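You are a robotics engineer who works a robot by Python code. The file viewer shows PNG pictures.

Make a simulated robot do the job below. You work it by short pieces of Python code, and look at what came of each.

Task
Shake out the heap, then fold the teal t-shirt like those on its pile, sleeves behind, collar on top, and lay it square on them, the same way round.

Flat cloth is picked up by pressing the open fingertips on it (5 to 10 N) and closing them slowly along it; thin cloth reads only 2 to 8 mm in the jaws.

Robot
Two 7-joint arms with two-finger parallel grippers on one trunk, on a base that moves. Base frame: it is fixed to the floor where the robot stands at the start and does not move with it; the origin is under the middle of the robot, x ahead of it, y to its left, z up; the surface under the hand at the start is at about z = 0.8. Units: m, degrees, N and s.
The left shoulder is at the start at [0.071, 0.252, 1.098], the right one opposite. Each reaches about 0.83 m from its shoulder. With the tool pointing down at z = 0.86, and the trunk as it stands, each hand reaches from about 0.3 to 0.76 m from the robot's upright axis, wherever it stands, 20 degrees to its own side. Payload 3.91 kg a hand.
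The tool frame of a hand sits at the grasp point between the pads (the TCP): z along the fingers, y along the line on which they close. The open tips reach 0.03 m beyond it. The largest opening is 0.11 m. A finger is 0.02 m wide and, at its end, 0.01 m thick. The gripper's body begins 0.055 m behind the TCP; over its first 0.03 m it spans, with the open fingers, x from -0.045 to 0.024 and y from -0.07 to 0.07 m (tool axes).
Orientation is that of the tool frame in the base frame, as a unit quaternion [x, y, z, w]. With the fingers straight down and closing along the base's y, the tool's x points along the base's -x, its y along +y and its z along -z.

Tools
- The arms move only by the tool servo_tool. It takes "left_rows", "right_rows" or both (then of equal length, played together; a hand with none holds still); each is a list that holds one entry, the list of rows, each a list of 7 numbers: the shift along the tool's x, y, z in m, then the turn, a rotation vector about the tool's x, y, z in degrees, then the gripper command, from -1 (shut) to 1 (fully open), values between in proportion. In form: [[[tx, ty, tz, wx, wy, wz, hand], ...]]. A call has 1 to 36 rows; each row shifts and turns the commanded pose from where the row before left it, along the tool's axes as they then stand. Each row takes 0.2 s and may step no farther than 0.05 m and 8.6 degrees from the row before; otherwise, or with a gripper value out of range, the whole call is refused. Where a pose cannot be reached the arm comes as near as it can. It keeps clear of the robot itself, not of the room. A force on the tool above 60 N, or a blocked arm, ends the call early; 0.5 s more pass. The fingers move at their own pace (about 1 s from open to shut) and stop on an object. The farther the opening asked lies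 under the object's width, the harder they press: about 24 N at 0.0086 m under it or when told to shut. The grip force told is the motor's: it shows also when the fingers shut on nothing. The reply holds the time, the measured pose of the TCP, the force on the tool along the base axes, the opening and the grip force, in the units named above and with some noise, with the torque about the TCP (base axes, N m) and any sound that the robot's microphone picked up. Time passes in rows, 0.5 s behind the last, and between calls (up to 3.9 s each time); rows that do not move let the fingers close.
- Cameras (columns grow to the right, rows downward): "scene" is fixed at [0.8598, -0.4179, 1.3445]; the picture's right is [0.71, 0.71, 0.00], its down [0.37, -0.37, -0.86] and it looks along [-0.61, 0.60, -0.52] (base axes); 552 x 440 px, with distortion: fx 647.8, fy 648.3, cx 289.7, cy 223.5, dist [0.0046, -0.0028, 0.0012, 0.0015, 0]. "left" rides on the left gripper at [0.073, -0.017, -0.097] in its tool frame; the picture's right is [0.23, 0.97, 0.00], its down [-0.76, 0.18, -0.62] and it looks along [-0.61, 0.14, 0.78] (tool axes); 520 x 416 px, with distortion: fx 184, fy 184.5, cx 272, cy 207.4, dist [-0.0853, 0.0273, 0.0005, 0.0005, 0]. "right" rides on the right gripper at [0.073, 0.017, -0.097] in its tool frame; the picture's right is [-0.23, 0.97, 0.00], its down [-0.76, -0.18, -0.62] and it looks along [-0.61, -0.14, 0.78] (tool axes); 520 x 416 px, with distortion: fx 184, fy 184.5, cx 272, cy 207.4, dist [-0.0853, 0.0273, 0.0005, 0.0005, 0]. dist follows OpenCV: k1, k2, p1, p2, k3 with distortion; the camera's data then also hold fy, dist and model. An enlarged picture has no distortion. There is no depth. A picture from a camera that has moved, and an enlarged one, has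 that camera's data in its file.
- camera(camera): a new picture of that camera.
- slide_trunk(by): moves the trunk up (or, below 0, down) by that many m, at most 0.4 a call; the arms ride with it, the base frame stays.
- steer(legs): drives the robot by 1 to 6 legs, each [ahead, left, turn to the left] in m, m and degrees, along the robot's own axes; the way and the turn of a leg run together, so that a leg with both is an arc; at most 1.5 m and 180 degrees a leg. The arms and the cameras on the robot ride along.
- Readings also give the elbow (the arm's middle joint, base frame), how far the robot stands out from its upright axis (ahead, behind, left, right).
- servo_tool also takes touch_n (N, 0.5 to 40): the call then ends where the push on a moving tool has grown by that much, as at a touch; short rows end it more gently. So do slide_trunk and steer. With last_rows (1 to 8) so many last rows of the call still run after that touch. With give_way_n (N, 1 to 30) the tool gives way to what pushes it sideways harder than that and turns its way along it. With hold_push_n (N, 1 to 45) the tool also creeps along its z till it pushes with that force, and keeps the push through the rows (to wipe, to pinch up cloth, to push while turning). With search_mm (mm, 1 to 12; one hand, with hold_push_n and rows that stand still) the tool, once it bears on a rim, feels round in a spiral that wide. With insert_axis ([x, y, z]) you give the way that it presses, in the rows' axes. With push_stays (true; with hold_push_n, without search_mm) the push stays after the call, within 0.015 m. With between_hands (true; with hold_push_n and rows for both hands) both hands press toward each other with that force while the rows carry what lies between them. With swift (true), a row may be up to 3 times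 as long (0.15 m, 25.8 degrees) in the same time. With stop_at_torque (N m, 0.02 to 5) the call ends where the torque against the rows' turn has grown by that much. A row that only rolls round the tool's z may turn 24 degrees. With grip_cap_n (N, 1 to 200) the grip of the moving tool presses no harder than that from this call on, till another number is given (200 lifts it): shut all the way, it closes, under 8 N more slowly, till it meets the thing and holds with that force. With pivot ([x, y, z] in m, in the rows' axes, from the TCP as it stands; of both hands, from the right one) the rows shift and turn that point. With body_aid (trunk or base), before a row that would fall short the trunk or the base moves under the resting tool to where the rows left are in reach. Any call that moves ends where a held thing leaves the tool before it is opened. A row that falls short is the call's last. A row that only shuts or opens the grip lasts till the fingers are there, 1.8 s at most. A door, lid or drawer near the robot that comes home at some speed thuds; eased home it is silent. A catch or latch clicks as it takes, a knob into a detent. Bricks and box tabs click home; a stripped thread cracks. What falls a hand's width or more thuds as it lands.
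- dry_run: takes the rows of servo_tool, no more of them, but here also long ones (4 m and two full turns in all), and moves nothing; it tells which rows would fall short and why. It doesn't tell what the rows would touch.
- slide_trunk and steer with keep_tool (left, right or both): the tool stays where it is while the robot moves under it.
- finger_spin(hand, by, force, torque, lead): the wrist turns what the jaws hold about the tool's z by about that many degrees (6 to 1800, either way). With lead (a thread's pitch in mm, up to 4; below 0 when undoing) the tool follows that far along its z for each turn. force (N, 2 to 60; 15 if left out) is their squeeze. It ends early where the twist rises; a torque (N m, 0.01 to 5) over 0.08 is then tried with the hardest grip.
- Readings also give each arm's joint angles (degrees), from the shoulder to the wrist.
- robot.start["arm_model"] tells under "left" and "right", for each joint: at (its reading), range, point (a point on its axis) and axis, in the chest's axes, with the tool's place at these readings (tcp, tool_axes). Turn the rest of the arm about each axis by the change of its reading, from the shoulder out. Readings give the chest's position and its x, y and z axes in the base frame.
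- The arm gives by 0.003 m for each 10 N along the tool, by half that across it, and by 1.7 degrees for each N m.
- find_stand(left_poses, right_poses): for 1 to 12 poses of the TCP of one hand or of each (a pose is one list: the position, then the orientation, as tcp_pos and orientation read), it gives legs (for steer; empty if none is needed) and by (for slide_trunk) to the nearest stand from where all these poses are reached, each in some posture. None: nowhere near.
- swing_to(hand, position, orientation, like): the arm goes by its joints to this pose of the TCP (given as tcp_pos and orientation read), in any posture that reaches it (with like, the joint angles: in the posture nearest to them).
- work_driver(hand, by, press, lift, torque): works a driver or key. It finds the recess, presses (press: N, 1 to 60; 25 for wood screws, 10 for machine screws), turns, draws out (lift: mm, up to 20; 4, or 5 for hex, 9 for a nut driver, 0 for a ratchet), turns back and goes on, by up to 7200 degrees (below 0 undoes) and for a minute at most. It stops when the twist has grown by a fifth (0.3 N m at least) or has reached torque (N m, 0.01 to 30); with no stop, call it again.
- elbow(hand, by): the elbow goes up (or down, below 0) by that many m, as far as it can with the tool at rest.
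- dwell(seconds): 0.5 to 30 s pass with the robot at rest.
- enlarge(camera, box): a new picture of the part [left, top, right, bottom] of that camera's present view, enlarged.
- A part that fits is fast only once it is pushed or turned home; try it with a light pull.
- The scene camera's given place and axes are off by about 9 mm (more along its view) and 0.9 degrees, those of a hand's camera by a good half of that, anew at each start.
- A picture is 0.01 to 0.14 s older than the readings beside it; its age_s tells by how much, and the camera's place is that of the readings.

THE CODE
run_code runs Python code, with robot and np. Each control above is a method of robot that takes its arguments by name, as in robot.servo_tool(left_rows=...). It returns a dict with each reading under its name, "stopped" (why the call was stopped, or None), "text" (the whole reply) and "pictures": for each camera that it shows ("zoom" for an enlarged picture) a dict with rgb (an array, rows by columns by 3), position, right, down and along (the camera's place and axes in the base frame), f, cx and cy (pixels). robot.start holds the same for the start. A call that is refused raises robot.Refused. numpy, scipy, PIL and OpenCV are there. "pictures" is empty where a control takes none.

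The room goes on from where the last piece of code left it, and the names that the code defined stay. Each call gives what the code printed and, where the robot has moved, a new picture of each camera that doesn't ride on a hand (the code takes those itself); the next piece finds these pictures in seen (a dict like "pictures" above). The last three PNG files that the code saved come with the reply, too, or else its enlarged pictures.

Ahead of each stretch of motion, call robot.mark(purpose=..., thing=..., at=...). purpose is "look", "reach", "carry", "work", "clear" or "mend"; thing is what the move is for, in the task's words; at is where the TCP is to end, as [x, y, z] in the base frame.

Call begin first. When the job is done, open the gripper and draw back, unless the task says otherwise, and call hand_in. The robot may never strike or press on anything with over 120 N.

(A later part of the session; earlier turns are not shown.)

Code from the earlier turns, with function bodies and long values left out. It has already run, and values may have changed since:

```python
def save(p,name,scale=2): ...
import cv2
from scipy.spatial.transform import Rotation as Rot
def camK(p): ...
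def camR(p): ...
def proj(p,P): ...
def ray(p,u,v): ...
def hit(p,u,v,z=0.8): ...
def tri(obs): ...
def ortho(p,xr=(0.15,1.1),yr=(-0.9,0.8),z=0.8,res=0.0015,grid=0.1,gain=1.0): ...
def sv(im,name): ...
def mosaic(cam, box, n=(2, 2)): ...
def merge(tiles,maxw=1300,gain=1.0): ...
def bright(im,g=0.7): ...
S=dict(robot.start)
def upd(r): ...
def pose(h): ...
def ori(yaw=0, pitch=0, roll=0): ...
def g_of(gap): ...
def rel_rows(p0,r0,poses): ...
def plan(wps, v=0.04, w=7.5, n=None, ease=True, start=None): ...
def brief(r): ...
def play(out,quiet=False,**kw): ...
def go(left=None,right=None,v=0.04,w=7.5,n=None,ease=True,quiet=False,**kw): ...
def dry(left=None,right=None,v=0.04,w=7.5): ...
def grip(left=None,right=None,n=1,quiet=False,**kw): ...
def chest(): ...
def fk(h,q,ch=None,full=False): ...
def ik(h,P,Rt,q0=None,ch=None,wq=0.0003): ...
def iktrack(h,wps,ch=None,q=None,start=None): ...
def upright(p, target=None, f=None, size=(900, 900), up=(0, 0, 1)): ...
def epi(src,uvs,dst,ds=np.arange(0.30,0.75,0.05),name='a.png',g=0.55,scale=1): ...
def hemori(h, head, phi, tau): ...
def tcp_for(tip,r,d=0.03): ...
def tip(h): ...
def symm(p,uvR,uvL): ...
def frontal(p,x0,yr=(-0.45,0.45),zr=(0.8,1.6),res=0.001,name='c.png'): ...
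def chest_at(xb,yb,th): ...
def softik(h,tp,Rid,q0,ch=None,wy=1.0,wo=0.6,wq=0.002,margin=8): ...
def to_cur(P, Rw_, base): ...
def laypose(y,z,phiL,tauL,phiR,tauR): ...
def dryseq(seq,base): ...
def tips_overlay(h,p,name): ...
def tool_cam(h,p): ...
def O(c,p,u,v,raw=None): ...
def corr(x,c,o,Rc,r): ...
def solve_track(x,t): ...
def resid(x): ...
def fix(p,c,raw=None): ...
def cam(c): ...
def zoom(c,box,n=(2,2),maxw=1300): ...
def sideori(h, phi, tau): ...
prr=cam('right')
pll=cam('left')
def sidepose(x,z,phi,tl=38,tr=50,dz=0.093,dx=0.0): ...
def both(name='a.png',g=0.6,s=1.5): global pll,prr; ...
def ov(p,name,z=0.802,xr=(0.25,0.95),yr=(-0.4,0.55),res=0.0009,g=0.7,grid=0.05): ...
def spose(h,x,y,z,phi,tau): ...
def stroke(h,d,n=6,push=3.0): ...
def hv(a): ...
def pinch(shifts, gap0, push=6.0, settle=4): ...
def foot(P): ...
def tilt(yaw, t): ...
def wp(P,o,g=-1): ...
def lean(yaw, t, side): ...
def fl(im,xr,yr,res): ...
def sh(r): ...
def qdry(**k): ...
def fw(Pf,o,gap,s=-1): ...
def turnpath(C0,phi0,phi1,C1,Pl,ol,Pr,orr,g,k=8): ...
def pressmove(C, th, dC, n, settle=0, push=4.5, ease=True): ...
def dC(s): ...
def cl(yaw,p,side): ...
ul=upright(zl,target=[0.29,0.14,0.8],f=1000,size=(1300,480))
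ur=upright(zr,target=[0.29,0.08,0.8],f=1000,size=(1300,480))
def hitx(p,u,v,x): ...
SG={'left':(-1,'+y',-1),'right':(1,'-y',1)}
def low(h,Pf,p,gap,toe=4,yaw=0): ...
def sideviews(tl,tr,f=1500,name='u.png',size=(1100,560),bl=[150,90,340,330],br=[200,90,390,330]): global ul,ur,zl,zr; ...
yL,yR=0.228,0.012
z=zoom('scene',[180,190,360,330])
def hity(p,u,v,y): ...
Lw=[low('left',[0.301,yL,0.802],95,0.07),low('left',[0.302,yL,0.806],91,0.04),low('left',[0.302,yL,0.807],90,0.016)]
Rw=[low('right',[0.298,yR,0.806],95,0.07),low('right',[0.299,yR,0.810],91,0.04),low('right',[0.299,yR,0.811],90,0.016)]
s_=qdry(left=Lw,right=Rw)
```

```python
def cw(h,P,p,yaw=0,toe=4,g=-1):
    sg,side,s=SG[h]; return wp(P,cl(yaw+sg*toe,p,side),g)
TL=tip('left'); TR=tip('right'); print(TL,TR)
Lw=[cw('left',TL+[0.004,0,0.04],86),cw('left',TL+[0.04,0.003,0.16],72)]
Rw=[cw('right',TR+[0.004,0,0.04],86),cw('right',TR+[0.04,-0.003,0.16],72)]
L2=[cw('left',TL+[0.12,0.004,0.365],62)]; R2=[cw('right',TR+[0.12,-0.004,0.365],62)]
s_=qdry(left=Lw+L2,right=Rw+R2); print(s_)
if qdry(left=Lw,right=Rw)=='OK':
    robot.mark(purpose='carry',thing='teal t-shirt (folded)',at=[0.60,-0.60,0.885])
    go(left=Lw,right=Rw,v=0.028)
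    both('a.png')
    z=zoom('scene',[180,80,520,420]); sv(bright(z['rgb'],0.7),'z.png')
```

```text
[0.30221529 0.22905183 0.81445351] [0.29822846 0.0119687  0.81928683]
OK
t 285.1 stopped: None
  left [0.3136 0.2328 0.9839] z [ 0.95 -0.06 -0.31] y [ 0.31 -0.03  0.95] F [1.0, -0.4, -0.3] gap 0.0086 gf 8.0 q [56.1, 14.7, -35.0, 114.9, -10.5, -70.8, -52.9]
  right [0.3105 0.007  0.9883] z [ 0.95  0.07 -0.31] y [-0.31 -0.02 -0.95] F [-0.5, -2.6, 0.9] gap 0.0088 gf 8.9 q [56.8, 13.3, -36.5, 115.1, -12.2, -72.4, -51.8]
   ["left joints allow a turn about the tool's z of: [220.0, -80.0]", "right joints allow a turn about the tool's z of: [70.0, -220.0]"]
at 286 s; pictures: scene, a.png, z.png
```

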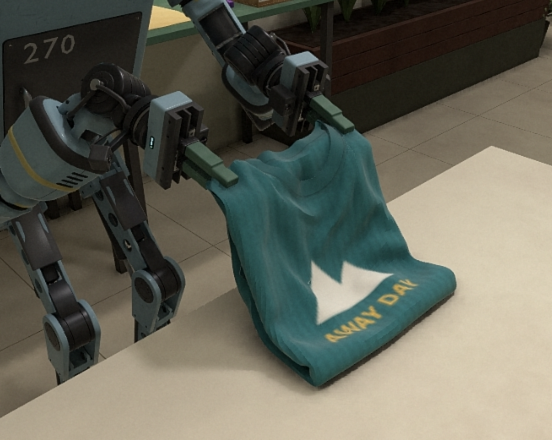

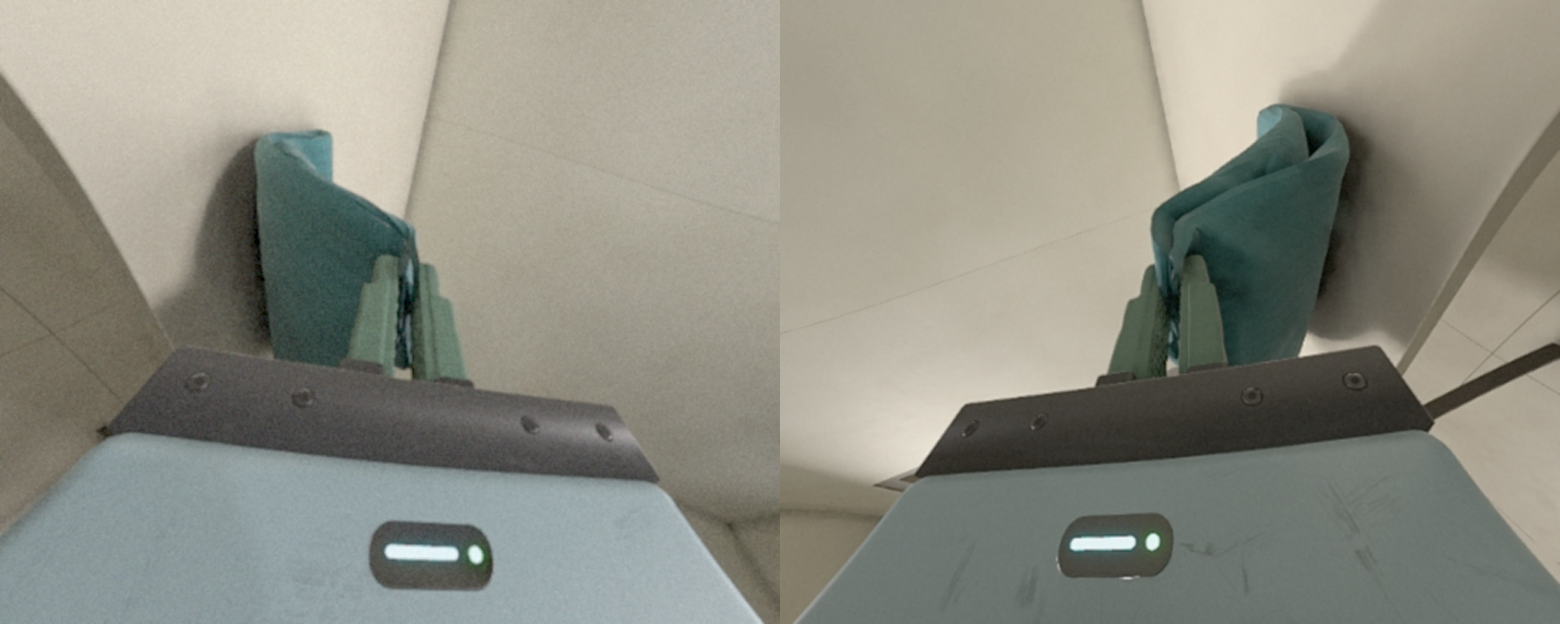

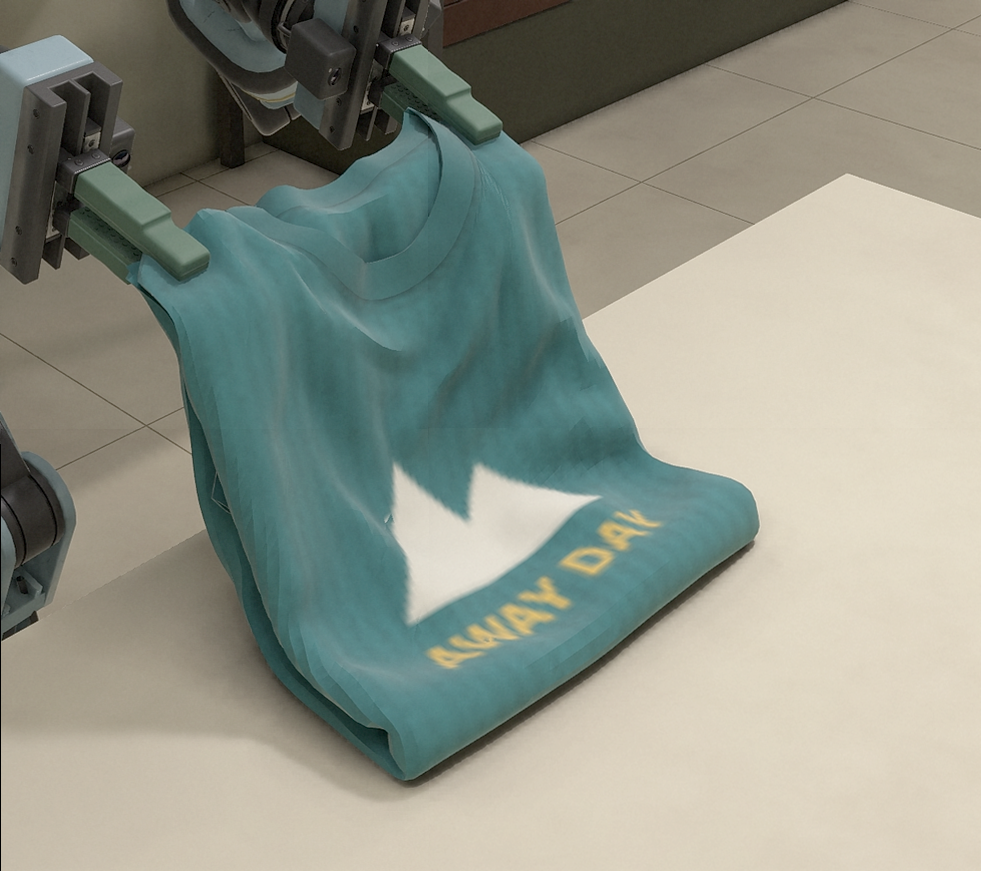

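```python
r=upd(robot.slide_trunk(by=0.09)); brief(r); print(S['chest position'],S['stands out'],S['right_elbow'],tip('left'),tip('right'))
hw=np.linalg.norm((tip('left')-tip('right'))[:2])/2; print(hw)
def pair(C,zz,p,yaw=9,b=None,g=-1,dz=0.0):
    out=[]
    for h,s in(('left',1),('right',-1)):
        P=np.array([C[0],C[1],zz])+hv(yaw+90)*hw*s+[0,0,-dz*s]; sg,side,_=SG[h]; o=cl(yaw+sg*4,p,side)
        if b is not None: P,o=to_cur(P,o,b)
        out.append(wp(P,o,g))
    return out
Cn=np.array([0.625,-0.490,0]); a_=hv(9)
for b in[(0.08,-0.36,0),(0.05,-0.36,0),(0.08,-0.33,-3),(0.11,-0.36,0)]:
    seq=[pair(Cn+a_*0.19,1.18,68,b=b),pair(Cn+a_*0.235,1.13,68,b=b),pair(Cn+a_*0.12,1.0,62,b=b),pair(Cn,0.872,62,b=b),pair(Cn-a_*0.08,0.885,62,b=b)]
    print(b,qdry(left=[s[0] for s in seq],right=[s[1] for s in seq]))
```

```text
t 287.3 stopped: None
  left [0.3148 0.2327 1.0716] z [ 0.95 -0.06 -0.31] y [ 0.31 -0.03  0.95] F [0.8, 0.3, -0.5] gap 0.0086 gf 7.5 q [47.3, 16.2, -38.5, 104.3, -8.7, -64.6, -48.1]
  right [0.3116 0.0069 1.0758] z [ 0.95  0.07 -0.31] y [-0.31 -0.02 -0.95] F [-0.8, -2.6, 1.2] gap 0.0088 gf 8.6 q [47.4, 14.2, -38.7, 104.6, -9.9, -66.4, -48.3]
[-0.2926, 0.1111, 1.2491] [0.64, 0.28, 0.4, 0.39] [-0.06, -0.2029, 0.9951] [0.34325948 0.23088015 1.06228622] [0.34001641 0.00894977 1.06640286]
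0.11097703648137906
(0.08, -0.36, 0) OK
(0.05, -0.36, 0) OK
(0.08, -0.33, -3) OK
(0.11, -0.36, 0) OK
at 288 s; pictures: scene
```

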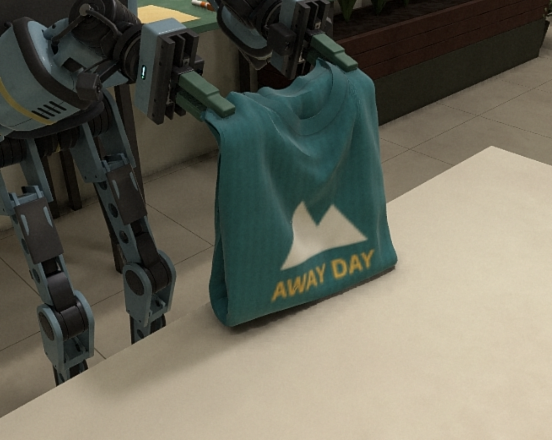

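```python
bP=(0.08,-0.36,0)
s1=pair(Cn+a_*0.185,1.165,68,b=bP,dz=-0.002)
Lw=[wp(tip('left')+[0.02,-0.01,0.05],pose('left')[1]),s1[0]]; Rw=[wp(tip('right')+[0.024,-0.01,0.05],pose('right')[1]),s1[1]]
s_=qdry(left=Lw,right=Rw); print(s_)
if s_=='OK':
    go(left=Lw,right=Rw,v=0.028); print(S['stands out'],S['right_elbow'],S['left_elbow'],tip('left'),tip('right'))
    both('a.png'); ps=cam('scene')
    z=zoom('scene',[0,0,440,352]); sv(bright(z['rgb'],0.7),'z.png')
```

```text
OK
t 291.2 stopped: None
  left [0.3899 0.1183 1.1805] z [ 0.92  0.09 -0.37] y [0.37 0.04 0.93] F [0.8, -0.3, -0.6] gap 0.0086 gf 7.7 q [72.7, -7.9, -40.4, 71.7, -14.2, -75.3, -43.7]
  right [ 0.4264 -0.1033  1.177 ] z [ 0.9   0.21 -0.38] y [-0.37 -0.09 -0.93] F [-0.4, -1.9, 0.9] gap 0.0088 gf 9.1 q [69.0, 22.6, -30.5, 80.6, 28.9, -56.5, -74.4]
   ["left joints allow a turn about the tool's z of: [200.0, -50.0]", "right joints allow a turn about the tool's z of: [170.0, -200.0]"]
[0.75, 0.28, 0.31, 0.44] [0.0069, -0.2541, 1.1009] [0.024, 0.3001, 1.1102] [0.41761996 0.12085873 1.16931713] [ 0.4534678  -0.09694016  1.16573559]
at 293 s; pictures: scene, a.png, z.png
```

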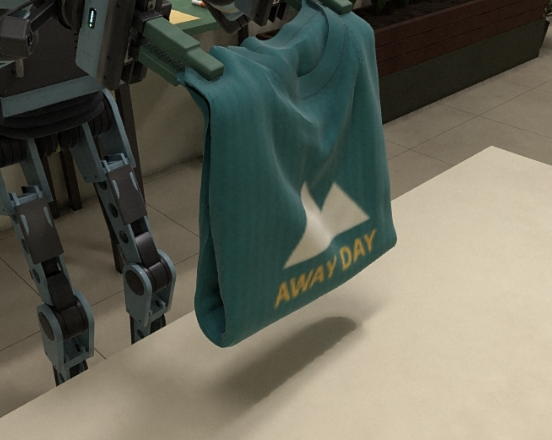

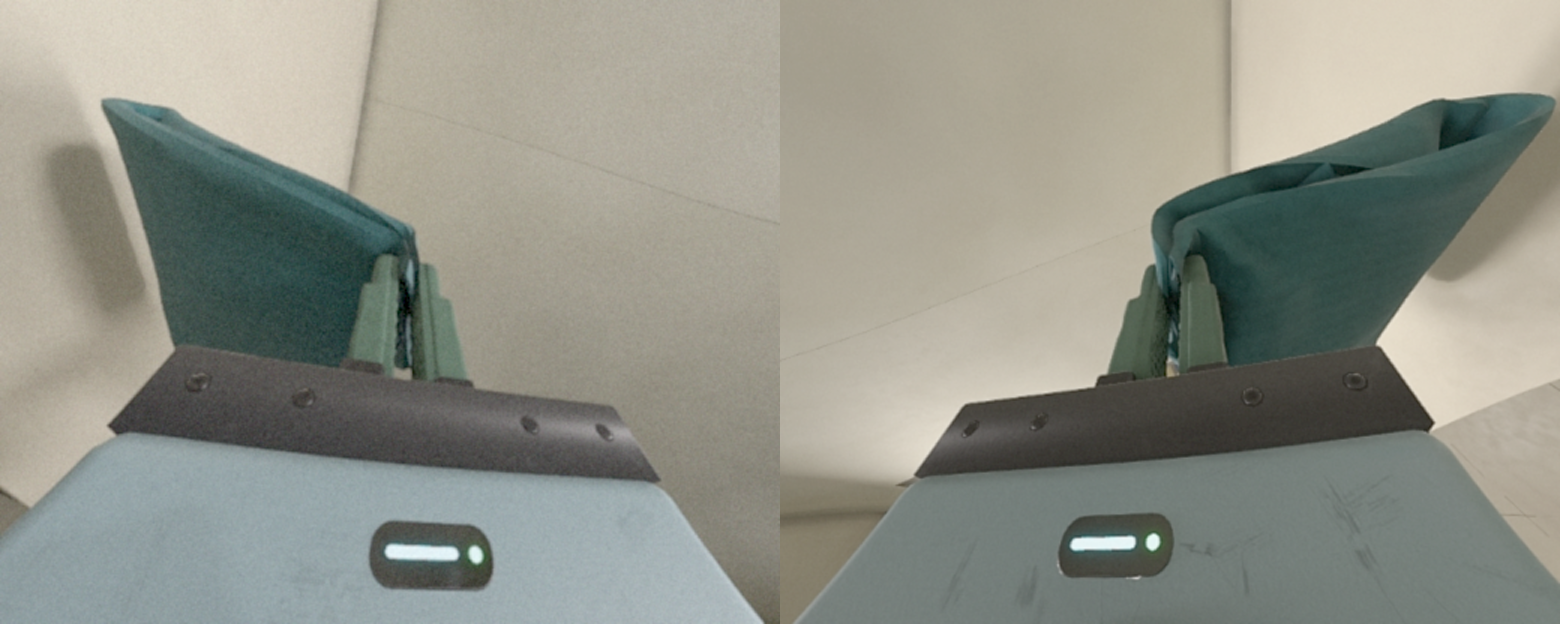

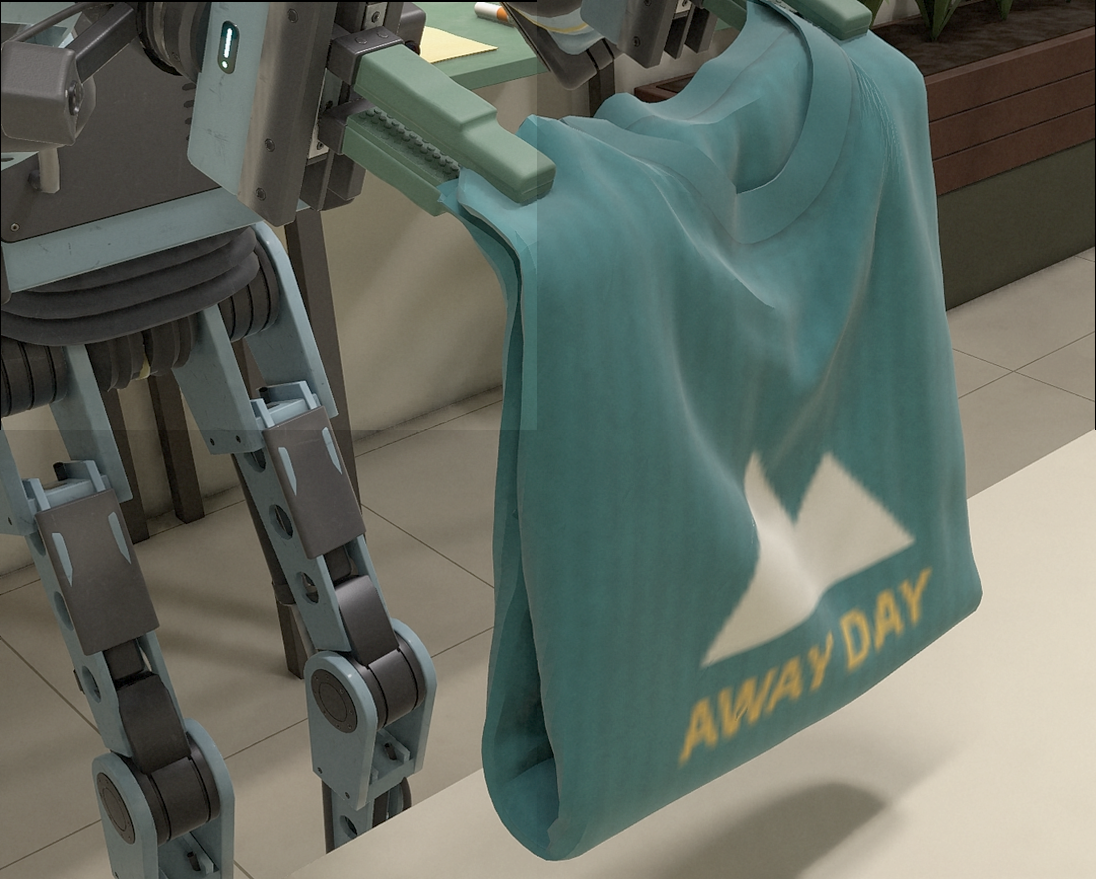

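```python
BR,e1=tri([(z,552,858),(prr,514,68)]); BL,e2=tri([(z,975,610),(pll,69,67)])
R9=Rot.from_euler('z',-9,degrees=True)
print('right bottom',np.round(BR,3),e1,np.round(R9.apply(BR-tip('right')),3)); print('left bottom',np.round(BL,3),e2,np.round(R9.apply(BL-tip('left')),3))
bb=S['robot x, y, heading']; d=Rot.from_euler('z',-bb[2],degrees=True).apply([bP[0]-bb[0],bP[1]-bb[1],0])
if min(BR[2],BL[2])>0.885:
    r=upd(robot.steer(legs=[[float(d[0]),float(d[1]),-bb[2]]])); brief(r); print(S['robot x, y, heading'],S['stands out'],tip('left'),tip('right'))
    both('a.png')
```

```text
right bottom [ 0.455 -0.113  0.885] [0.0033, 0.0033] [-0.001 -0.016 -0.28 ]
left bottom [0.46  0.155 0.884] [0.0123, 0.0123] [ 0.047  0.027 -0.285]
at 293 s; pictures: none, as the robot has not moved
```

```python
r=upd(robot.steer(legs=[[float(d[0]),float(d[1]),-bb[2]]])); brief(r); print(S['robot x, y, heading'],S['stands out'],tip('left'),tip('right'))
both('a.png')
im=ov(prr,'o1.png',z=0.85,xr=(0.5,1.0),yr=(-0.72,-0.22),res=0.0006,grid=0.02)
im=ov(pll,'o2.png',z=0.85,xr=(0.5,1.0),yr=(-0.72,-0.22),res=0.0006,grid=0.02)
```

```text
t 297.5 stopped: None
  left [ 0.7622 -0.349   1.1813] z [ 0.92  0.08 -0.37] y [0.37 0.03 0.93] F [0.6, -0.5, -0.5] gap 0.0086 gf 8.2 q [72.7, -7.8, -40.3, 71.8, -14.1, -75.4, -43.8]
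  right [ 0.7979 -0.5713  1.1778] z [ 0.9   0.21 -0.38] y [-0.37 -0.08 -0.93] F [-0.6, -2.3, 0.8] gap 0.0088 gf 9.2 q [69.1, 22.6, -30.6, 80.6, 28.9, -56.6, -74.4]
[0.0838, -0.3532, -0.0] [0.75, 0.28, 0.31, 0.44] [ 0.78993517 -0.34660579  1.1701184 ] [ 0.82499161 -0.56508168  1.16651384]
at 298 s; pictures: scene, a.png, o1.png, o2.png
```

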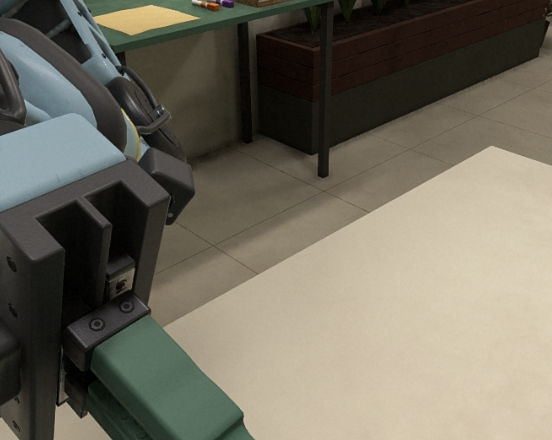

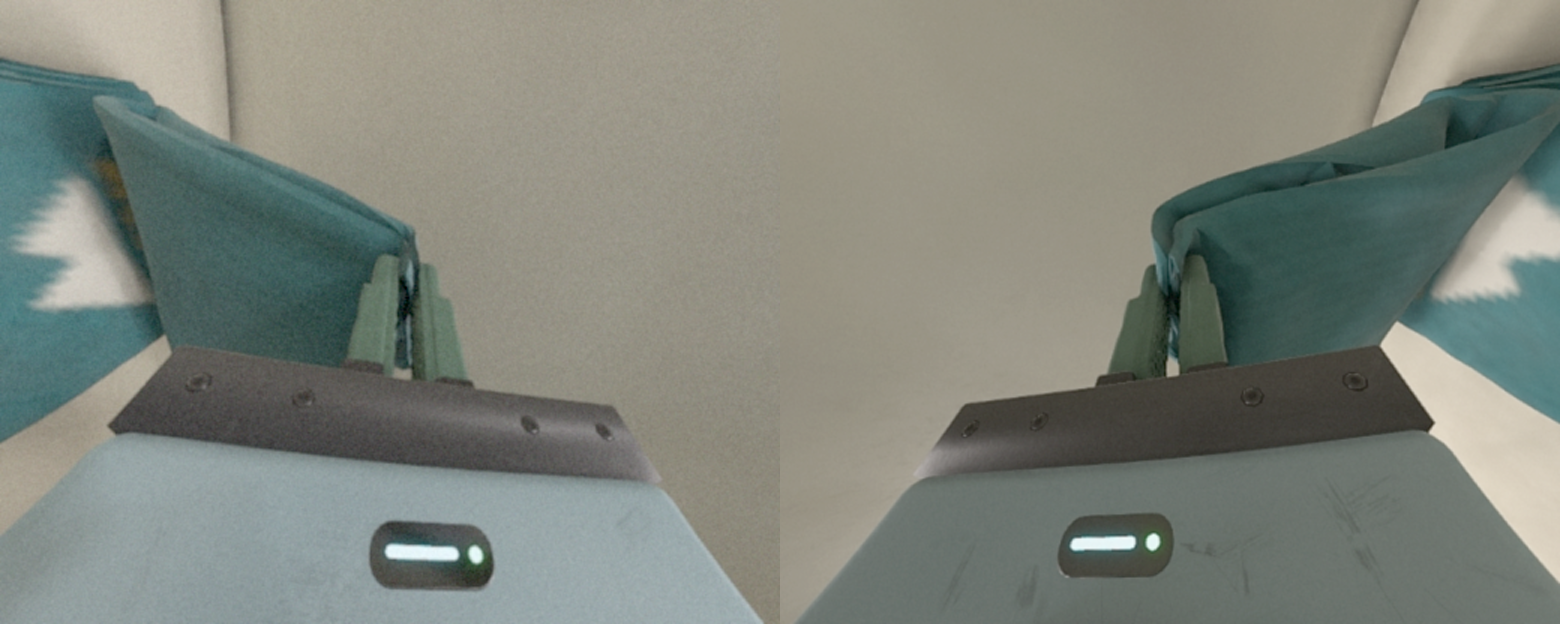

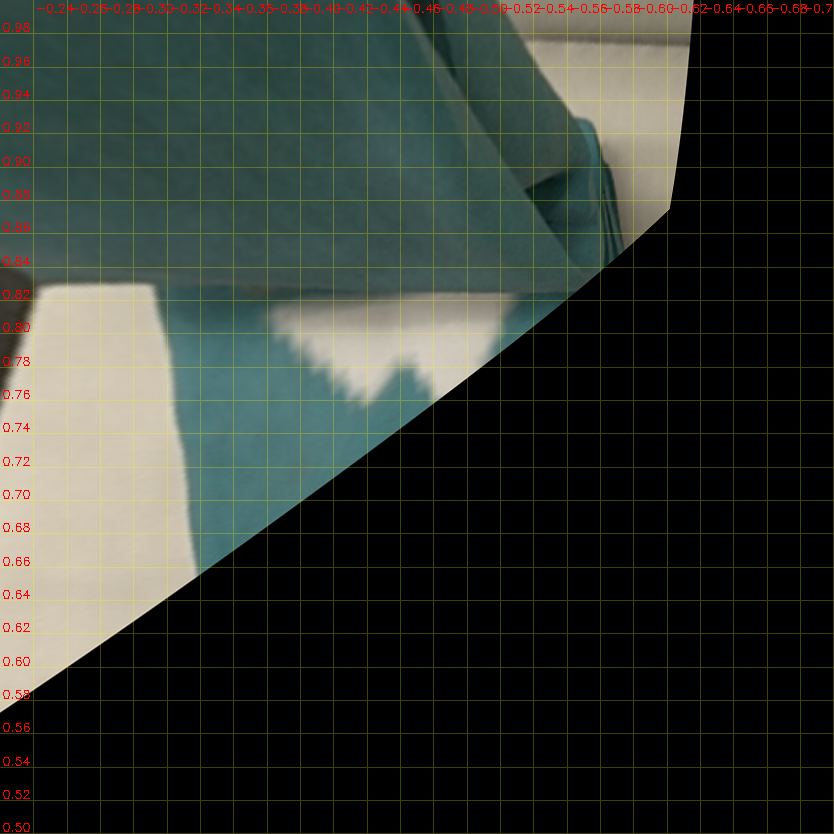

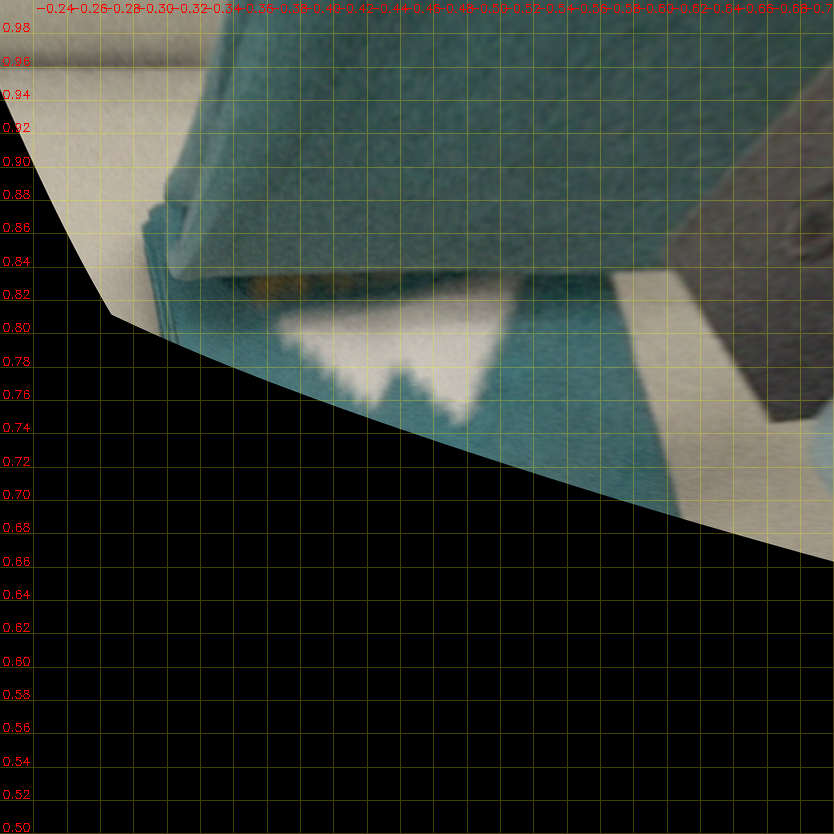

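```python
a_=hv(10); l_=hv(100); Far=np.array([0.903,-0.4215,0]); Near=Far-a_*0.312
Ct=Far-a_*0.026-l_*0.012
for p in(60,65,70,75):
  for yw in(17,14):
    seq=[pair(Ct,1.15,p,yaw=yw),pair(Ct,1.125,p,yaw=yw),pair(Near+a_*0.16,1.01,62,yaw=11),pair(Near+a_*0.032,0.872,62,yaw=10)]
    print(p,yw,qdry(left=[s[0] for s in seq],right=[s[1] for s in seq])[:200])
```

```text
60 17 OK
60 14 OK
65 17 OK
65 14 OK
70 17 OK
70 14 OK
75 17 OK
75 14 OK
at 298 s; pictures: scene
```

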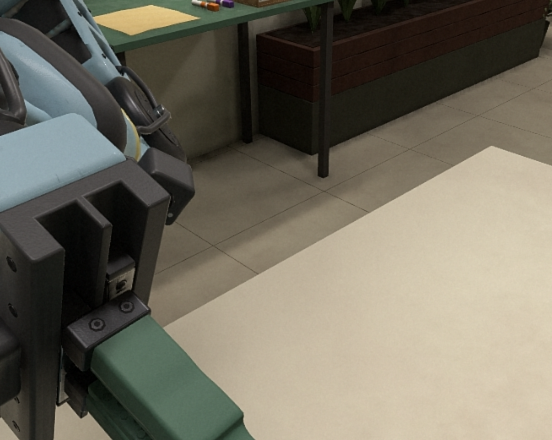

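```python
s=pair(Ct,1.15,60,yaw=16,dz=-0.002)
robot.mark(purpose='carry',thing='teal t-shirt (onto its pile)',at=list(pair(Near+a_*0.032,0.872,62,yaw=10)[1][0]))
go(left=[s[0]],right=[s[1]],v=0.014,w=2.5); print(S['stands out'],tip('left'),tip('right'))
both('a.png')
zl=zoom('left',[0,20,200,180],n=(2,2)); zr=zoom('right',[340,20,520,180],n=(2,2))
il=ov(zl,'o1.png',z=0.85,xr=(0.76,0.98),yr=(-0.5,-0.24),res=0.0004,grid=0.02); ir=ov(zr,'o1.png',z=0.85,xr=(0.76,0.98),yr=(-0.64,-0.38),res=0.0004,grid=0.02)
sv(np.hstack([il,ir]),'o1.png'); print(zl['position'],zr['position'])
```

```text
t 300.7 stopped: None
  left [ 0.8236 -0.3374  1.1668] z [ 0.84  0.18 -0.5 ] y [0.49 0.11 0.86] F [0.9, -0.7, -0.9] gap 0.0086 gf 7.7 q [86.4, -15.6, -35.5, 38.2, -11.9, -67.1, -40.1]
  right [ 0.8862 -0.5545  1.1627] z [ 0.81  0.3  -0.5 ] y [-0.47 -0.17 -0.87] F [-0.5, -1.9, 0.8] gap 0.0088 gf 9.0 q [89.5, 8.6, -32.4, 31.6, 48.1, -46.1, -104.9]
   ["left joints allow a turn about the tool's z of: [150.0, -50.0]", "right joints allow a turn about the tool's z of: [300.0, -70.0]"]
[0.84, 0.28, 0.32, 0.36] [ 0.84894617 -0.33199978  1.15168679] [ 0.91060306 -0.54560945  1.14768505]
[ 0.72227582 -0.28726268  1.20170938] [ 0.8226948  -0.65615524  1.19071605]
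at 301 s; pictures: scene, a.png, o1.png
```

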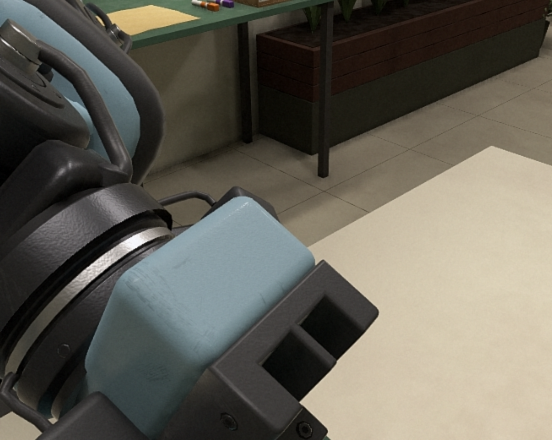

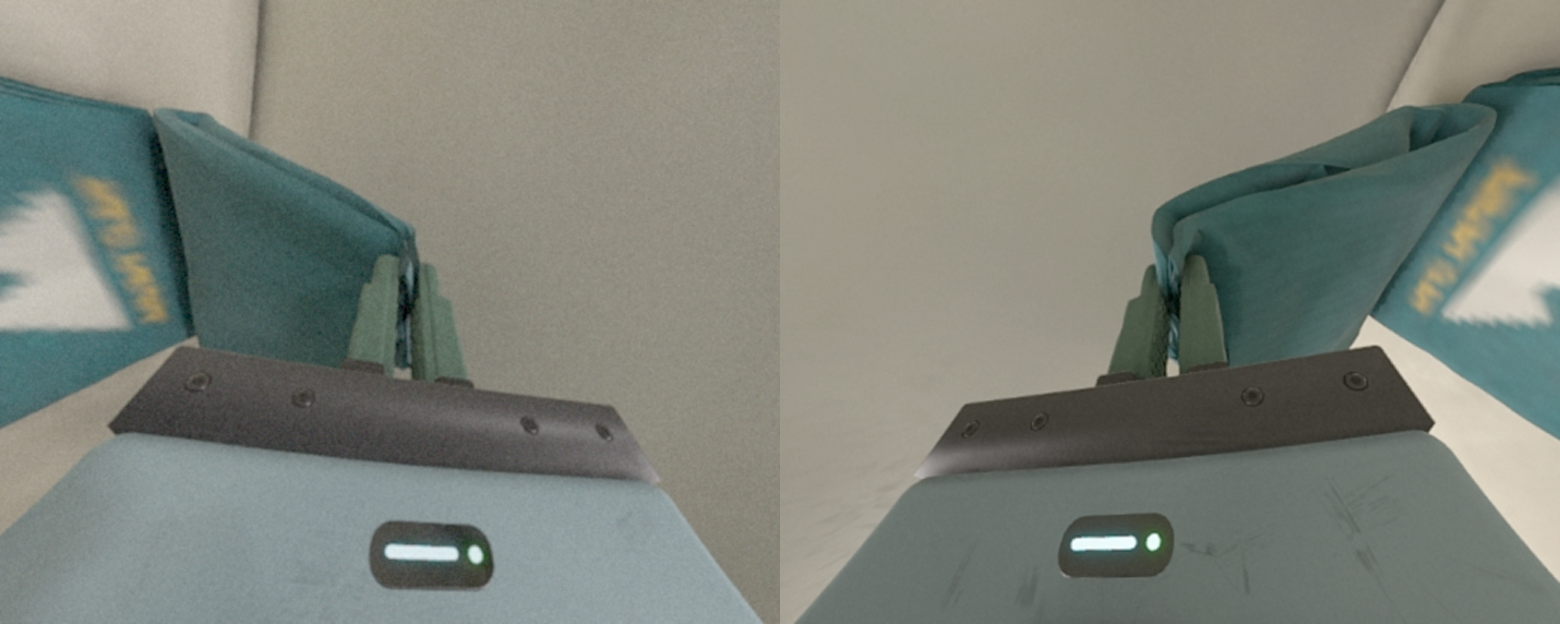

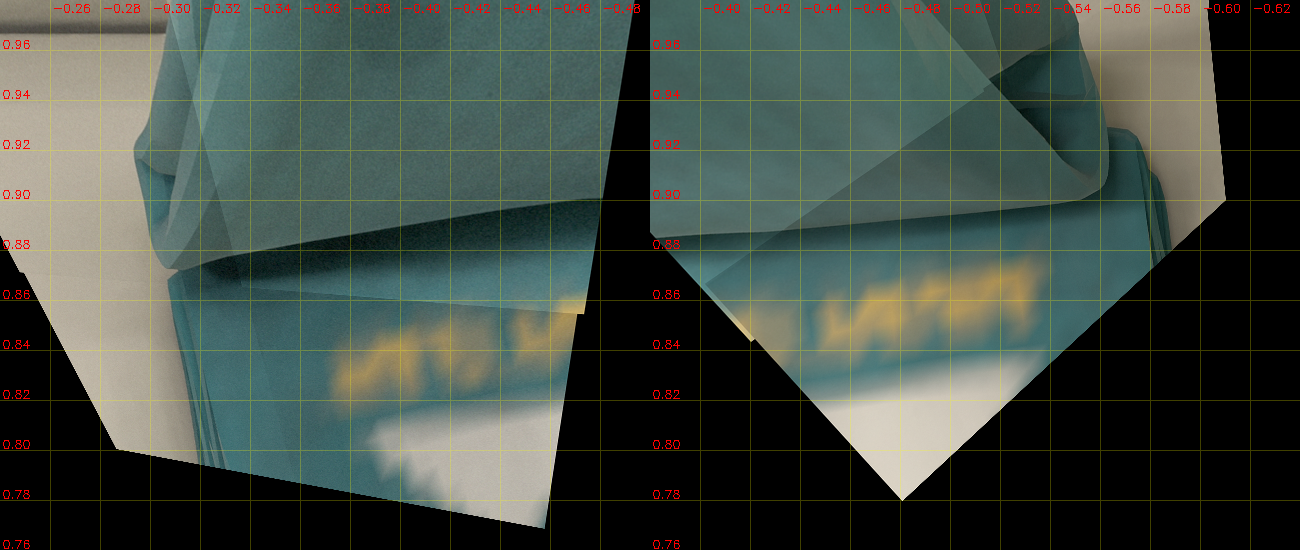

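```python
pll=cam('left'); prr=cam('right')
il=ov(pll,'o1.png',z=0.85,xr=(0.6,0.98),yr=(-0.66,-0.24),res=0.0006,grid=0.02); ir=ov(prr,'o1.png',z=0.85,xr=(0.6,0.98),yr=(-0.66,-0.24),res=0.0006,grid=0.02)
sv(np.hstack([il,ir]),'o1.png')
zl=zoom('left',[0,100,150,300],n=(2,2)); zr=zoom('right',[370,100,520,300],n=(2,2))
il=ov(zl,'o2.png',z=0.85,xr=(0.6,0.98),yr=(-0.66,-0.24),res=0.0006,grid=0.02); ir=ov(zr,'o2.png',z=0.85,xr=(0.6,0.98),yr=(-0.66,-0.24),res=0.0006,grid=0.02)
sv(np.hstack([il,ir]),'o2.png'); print(pll['position'],zl['position'],prr['position'],zr['position'])
```

```text
[ 0.72227582 -0.28726268  1.20170938] [ 0.72227582 -0.28726268  1.20170938] [ 0.8226948  -0.65615524  1.19071605] [ 0.8226948  -0.65615524  1.19071605]
at 301 s; pictures: o1.png, o2.png
```

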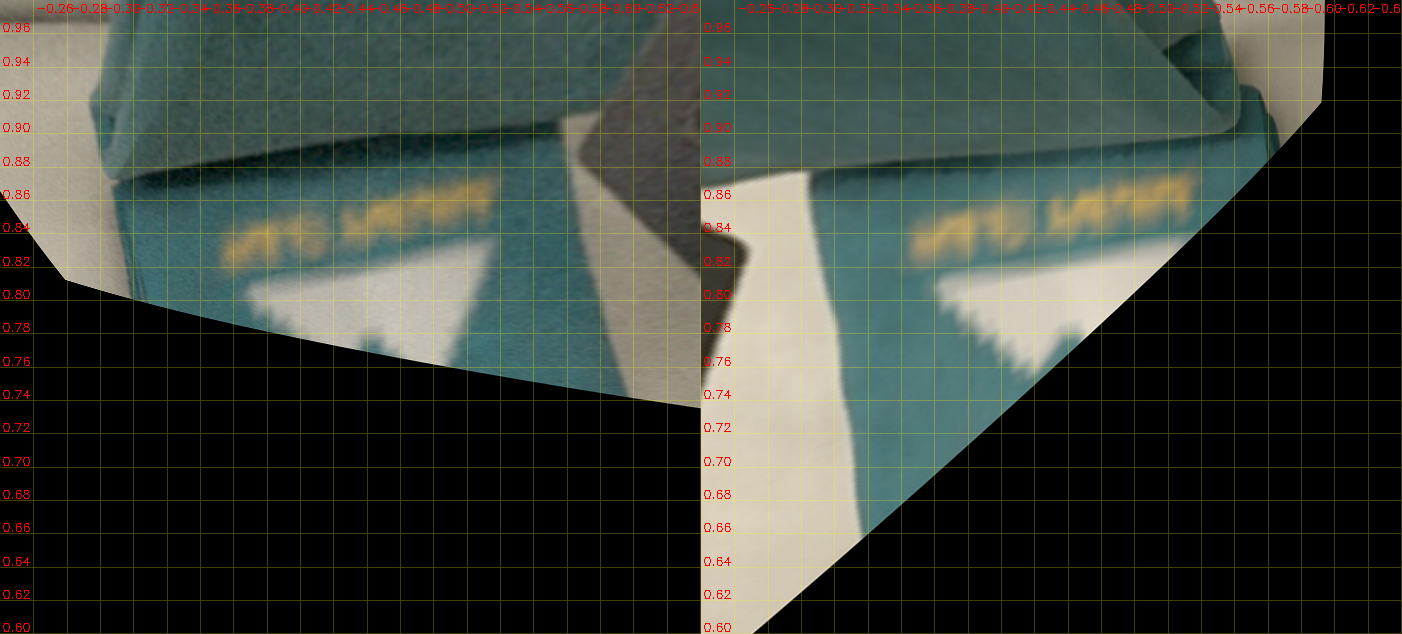

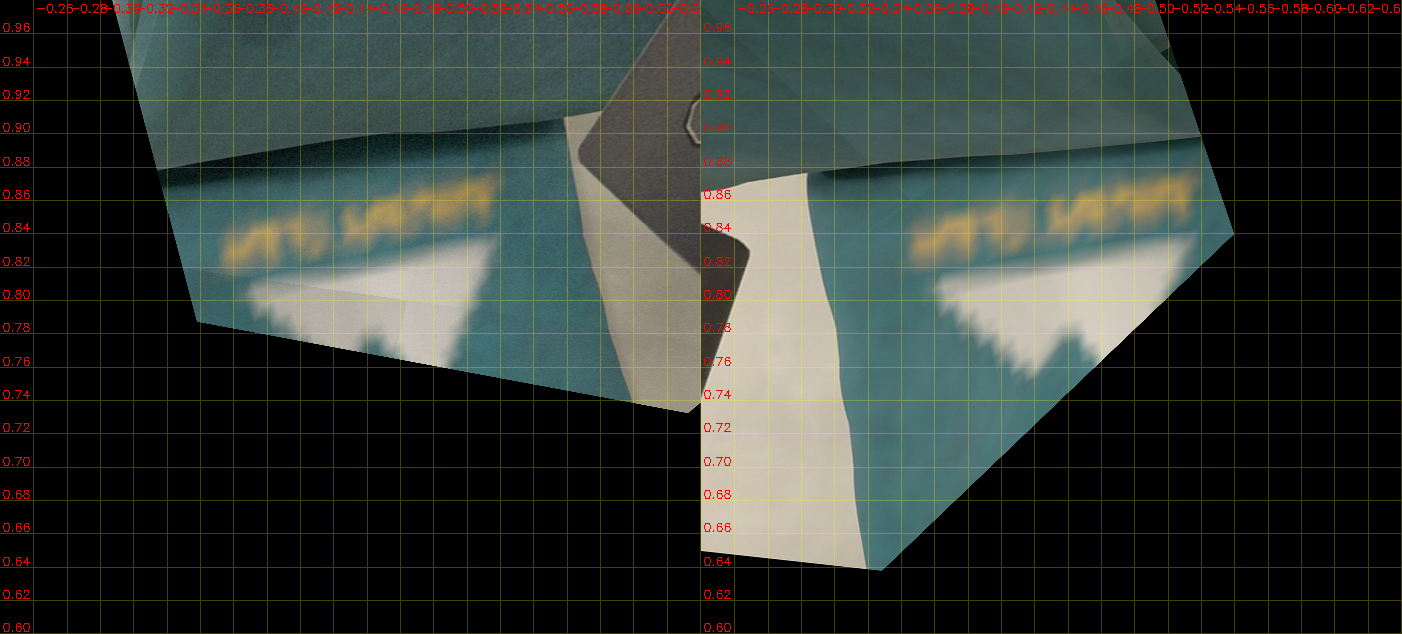

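```python
a_=hv(9.7); l_=hv(99.7); Far=np.array([0.901,-0.443,0]); Near=Far-a_*0.313
Cc=(tip('left')+tip('right'))/2; print('now s,l',(Far-Cc)@a_,(Cc-Far)@l_)
l0=float((Cc-Far)@l_)-0.006
path=[(0.027,0.287,16,l0,60),(0.045,0.27,15.5,l0,60),(0.08,0.245,14.5,l0*0.8,60),(0.145,0.18,12.5,l0*0.4,60),(0.228,0.09,10.5,0,60)]
seq=[pair(Far-a_*s+l_*l,0.85+h,p,yaw=yw,dz=-0.001) for s,h,yw,l,p in path]
Lw=[s[0] for s in seq]; Rw=[s[1] for s in seq]
s_=qdry(left=Lw,right=Rw); print(s_)
if s_=='OK':
    go(left=Lw,right=Rw,v=0.018,w=3); print(S['stands out'],S['right_elbow'],S['left_elbow'],tip('left'),tip('right'))
    both('a.png')
    il=ov(pll,'o1.png',z=0.855,xr=(0.5,0.98),yr=(-0.70,-0.25),res=0.0006,grid=0.05); ir=ov(prr,'o1.png',z=0.855,xr=(0.5,0.98),yr=(-0.70,-0.25),res=0.0006,grid=0.05)
    sv(np.hstack([il,ir]),'o1.png')
```

```text
now s,l 0.020215054839586497 0.0077116586976034435
OK
t 305.4 stopped: None
  left [ 0.6311 -0.3749  0.9552] z [ 0.86  0.1  -0.49] y [0.49 0.06 0.87] F [0.9, -0.3, 0.1] gap 0.0085 gf 7.6 q [44.0, -3.9, -52.7, 86.3, -28.4, -78.2, -29.6]
  right [ 0.6709 -0.5976  0.955 ] z [ 0.84  0.22 -0.5 ] y [-0.48 -0.13 -0.87] F [-0.1, -2.0, 1.3] gap 0.0088 gf 9.0 q [35.2, 32.9, -28.4, 100.3, 21.6, -47.2, -69.0]
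   ["left joints allow a turn about the tool's z of: [220.0, -40.0]", "right joints allow a turn about the tool's z of: [130.0, -210.0]"]
[0.62, 0.28, 0.32, 0.5] [0.2399, -0.7749, 0.9929] [0.2942, -0.149, 0.9772] [ 0.65703079 -0.37181055  0.9404335 ] [ 0.69611192 -0.59107981  0.9401055 ]
at 306 s; pictures: scene, a.png, o1.png
```

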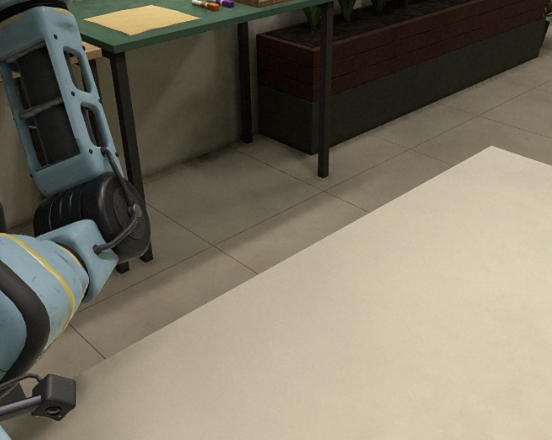

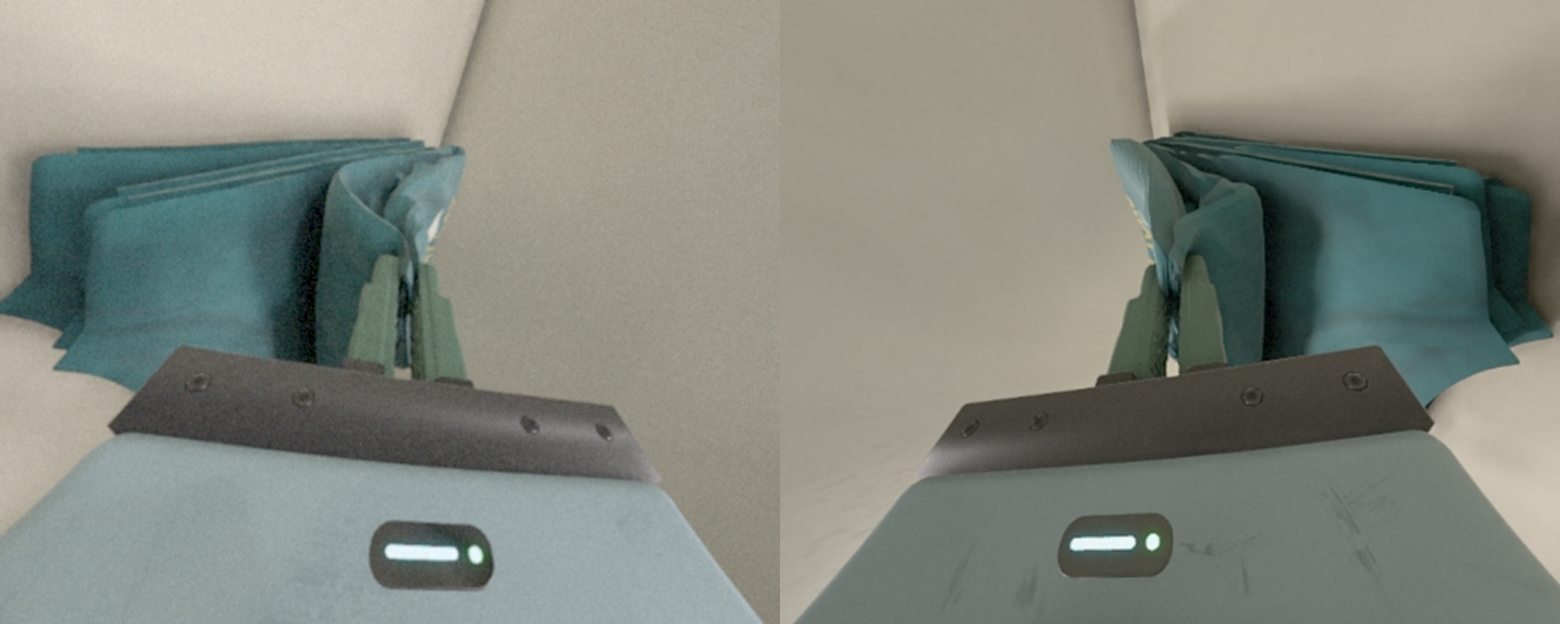

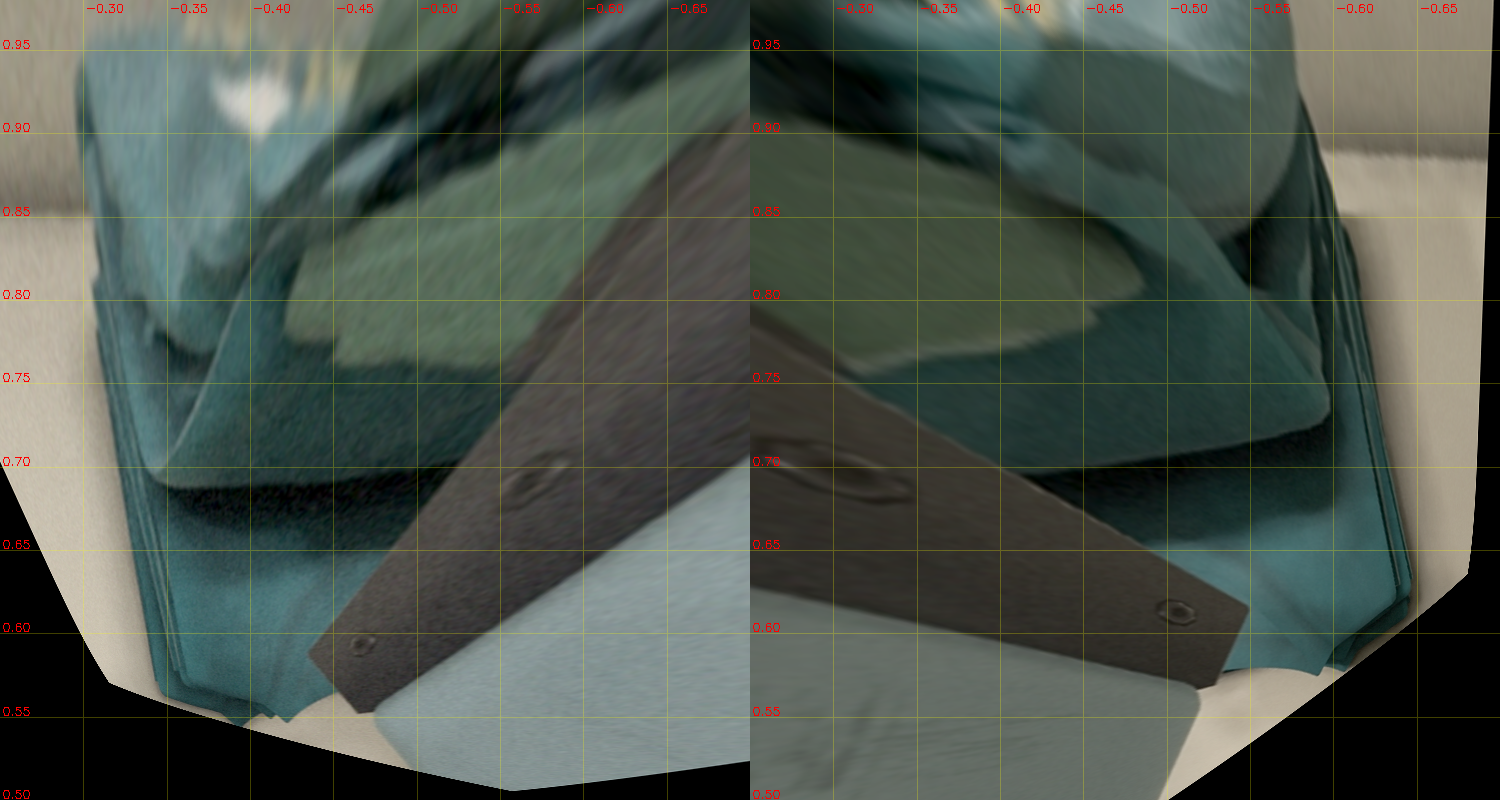

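```python
Cf=np.array([0.596,-0.4985,0])+a_*0.033-l_*0.002
seq=[pair(Cf+a_*0.018,0.895,66,yaw=10),pair(Cf,0.868,70,yaw=10,dz=0.0)]
Lw=[s[0] for s in seq]; Rw=[s[1] for s in seq]
s_=qdry(left=Lw,right=Rw); print(s_)
if s_=='OK':
    go(left=Lw,right=Rw,v=0.014,w=3); print(S['stands out'],S['right_elbow'],S['left_elbow'],tip('left'),tip('right'))
    both('a.png')
    sideviews(tip('left')+[0.02,0,0],tip('right')+[0.02,0,0],f=650,bl=[130,50,340,330],br=[200,50,410,330])
```

```text
OK
t 308.1 stopped: None
  left [ 0.5811 -0.3883  0.878 ] z [ 0.93  0.1  -0.35] y [0.35 0.03 0.94] F [1.1, 0.1, 0.5] gap 0.0085 gf 7.4 q [35.7, -1.7, -62.5, 81.2, -45.8, -71.0, -12.5]
  right [ 0.6213 -0.6119  0.8797] z [ 0.92  0.22 -0.33] y [-0.32 -0.08 -0.94] F [2.2, -3.1, 6.6] gap 0.0076 gf 22.2 q [17.3, 29.9, -22.1, 98.5, 6.8, -23.8, -65.3]
   ["left joints allow a turn about the tool's z of: [220.0, -50.0]", "right joints allow a turn about the tool's z of: [120.0, -220.0]"]
[0.57, 0.28, 0.32, 0.48] [0.1591, -0.7629, 0.9563] [0.2499, -0.139, 0.9492] [ 0.60907057 -0.38541516  0.86754415] [ 0.64879286 -0.60517348  0.86975532]
at 308 s; pictures: scene, a.png, u.png
```

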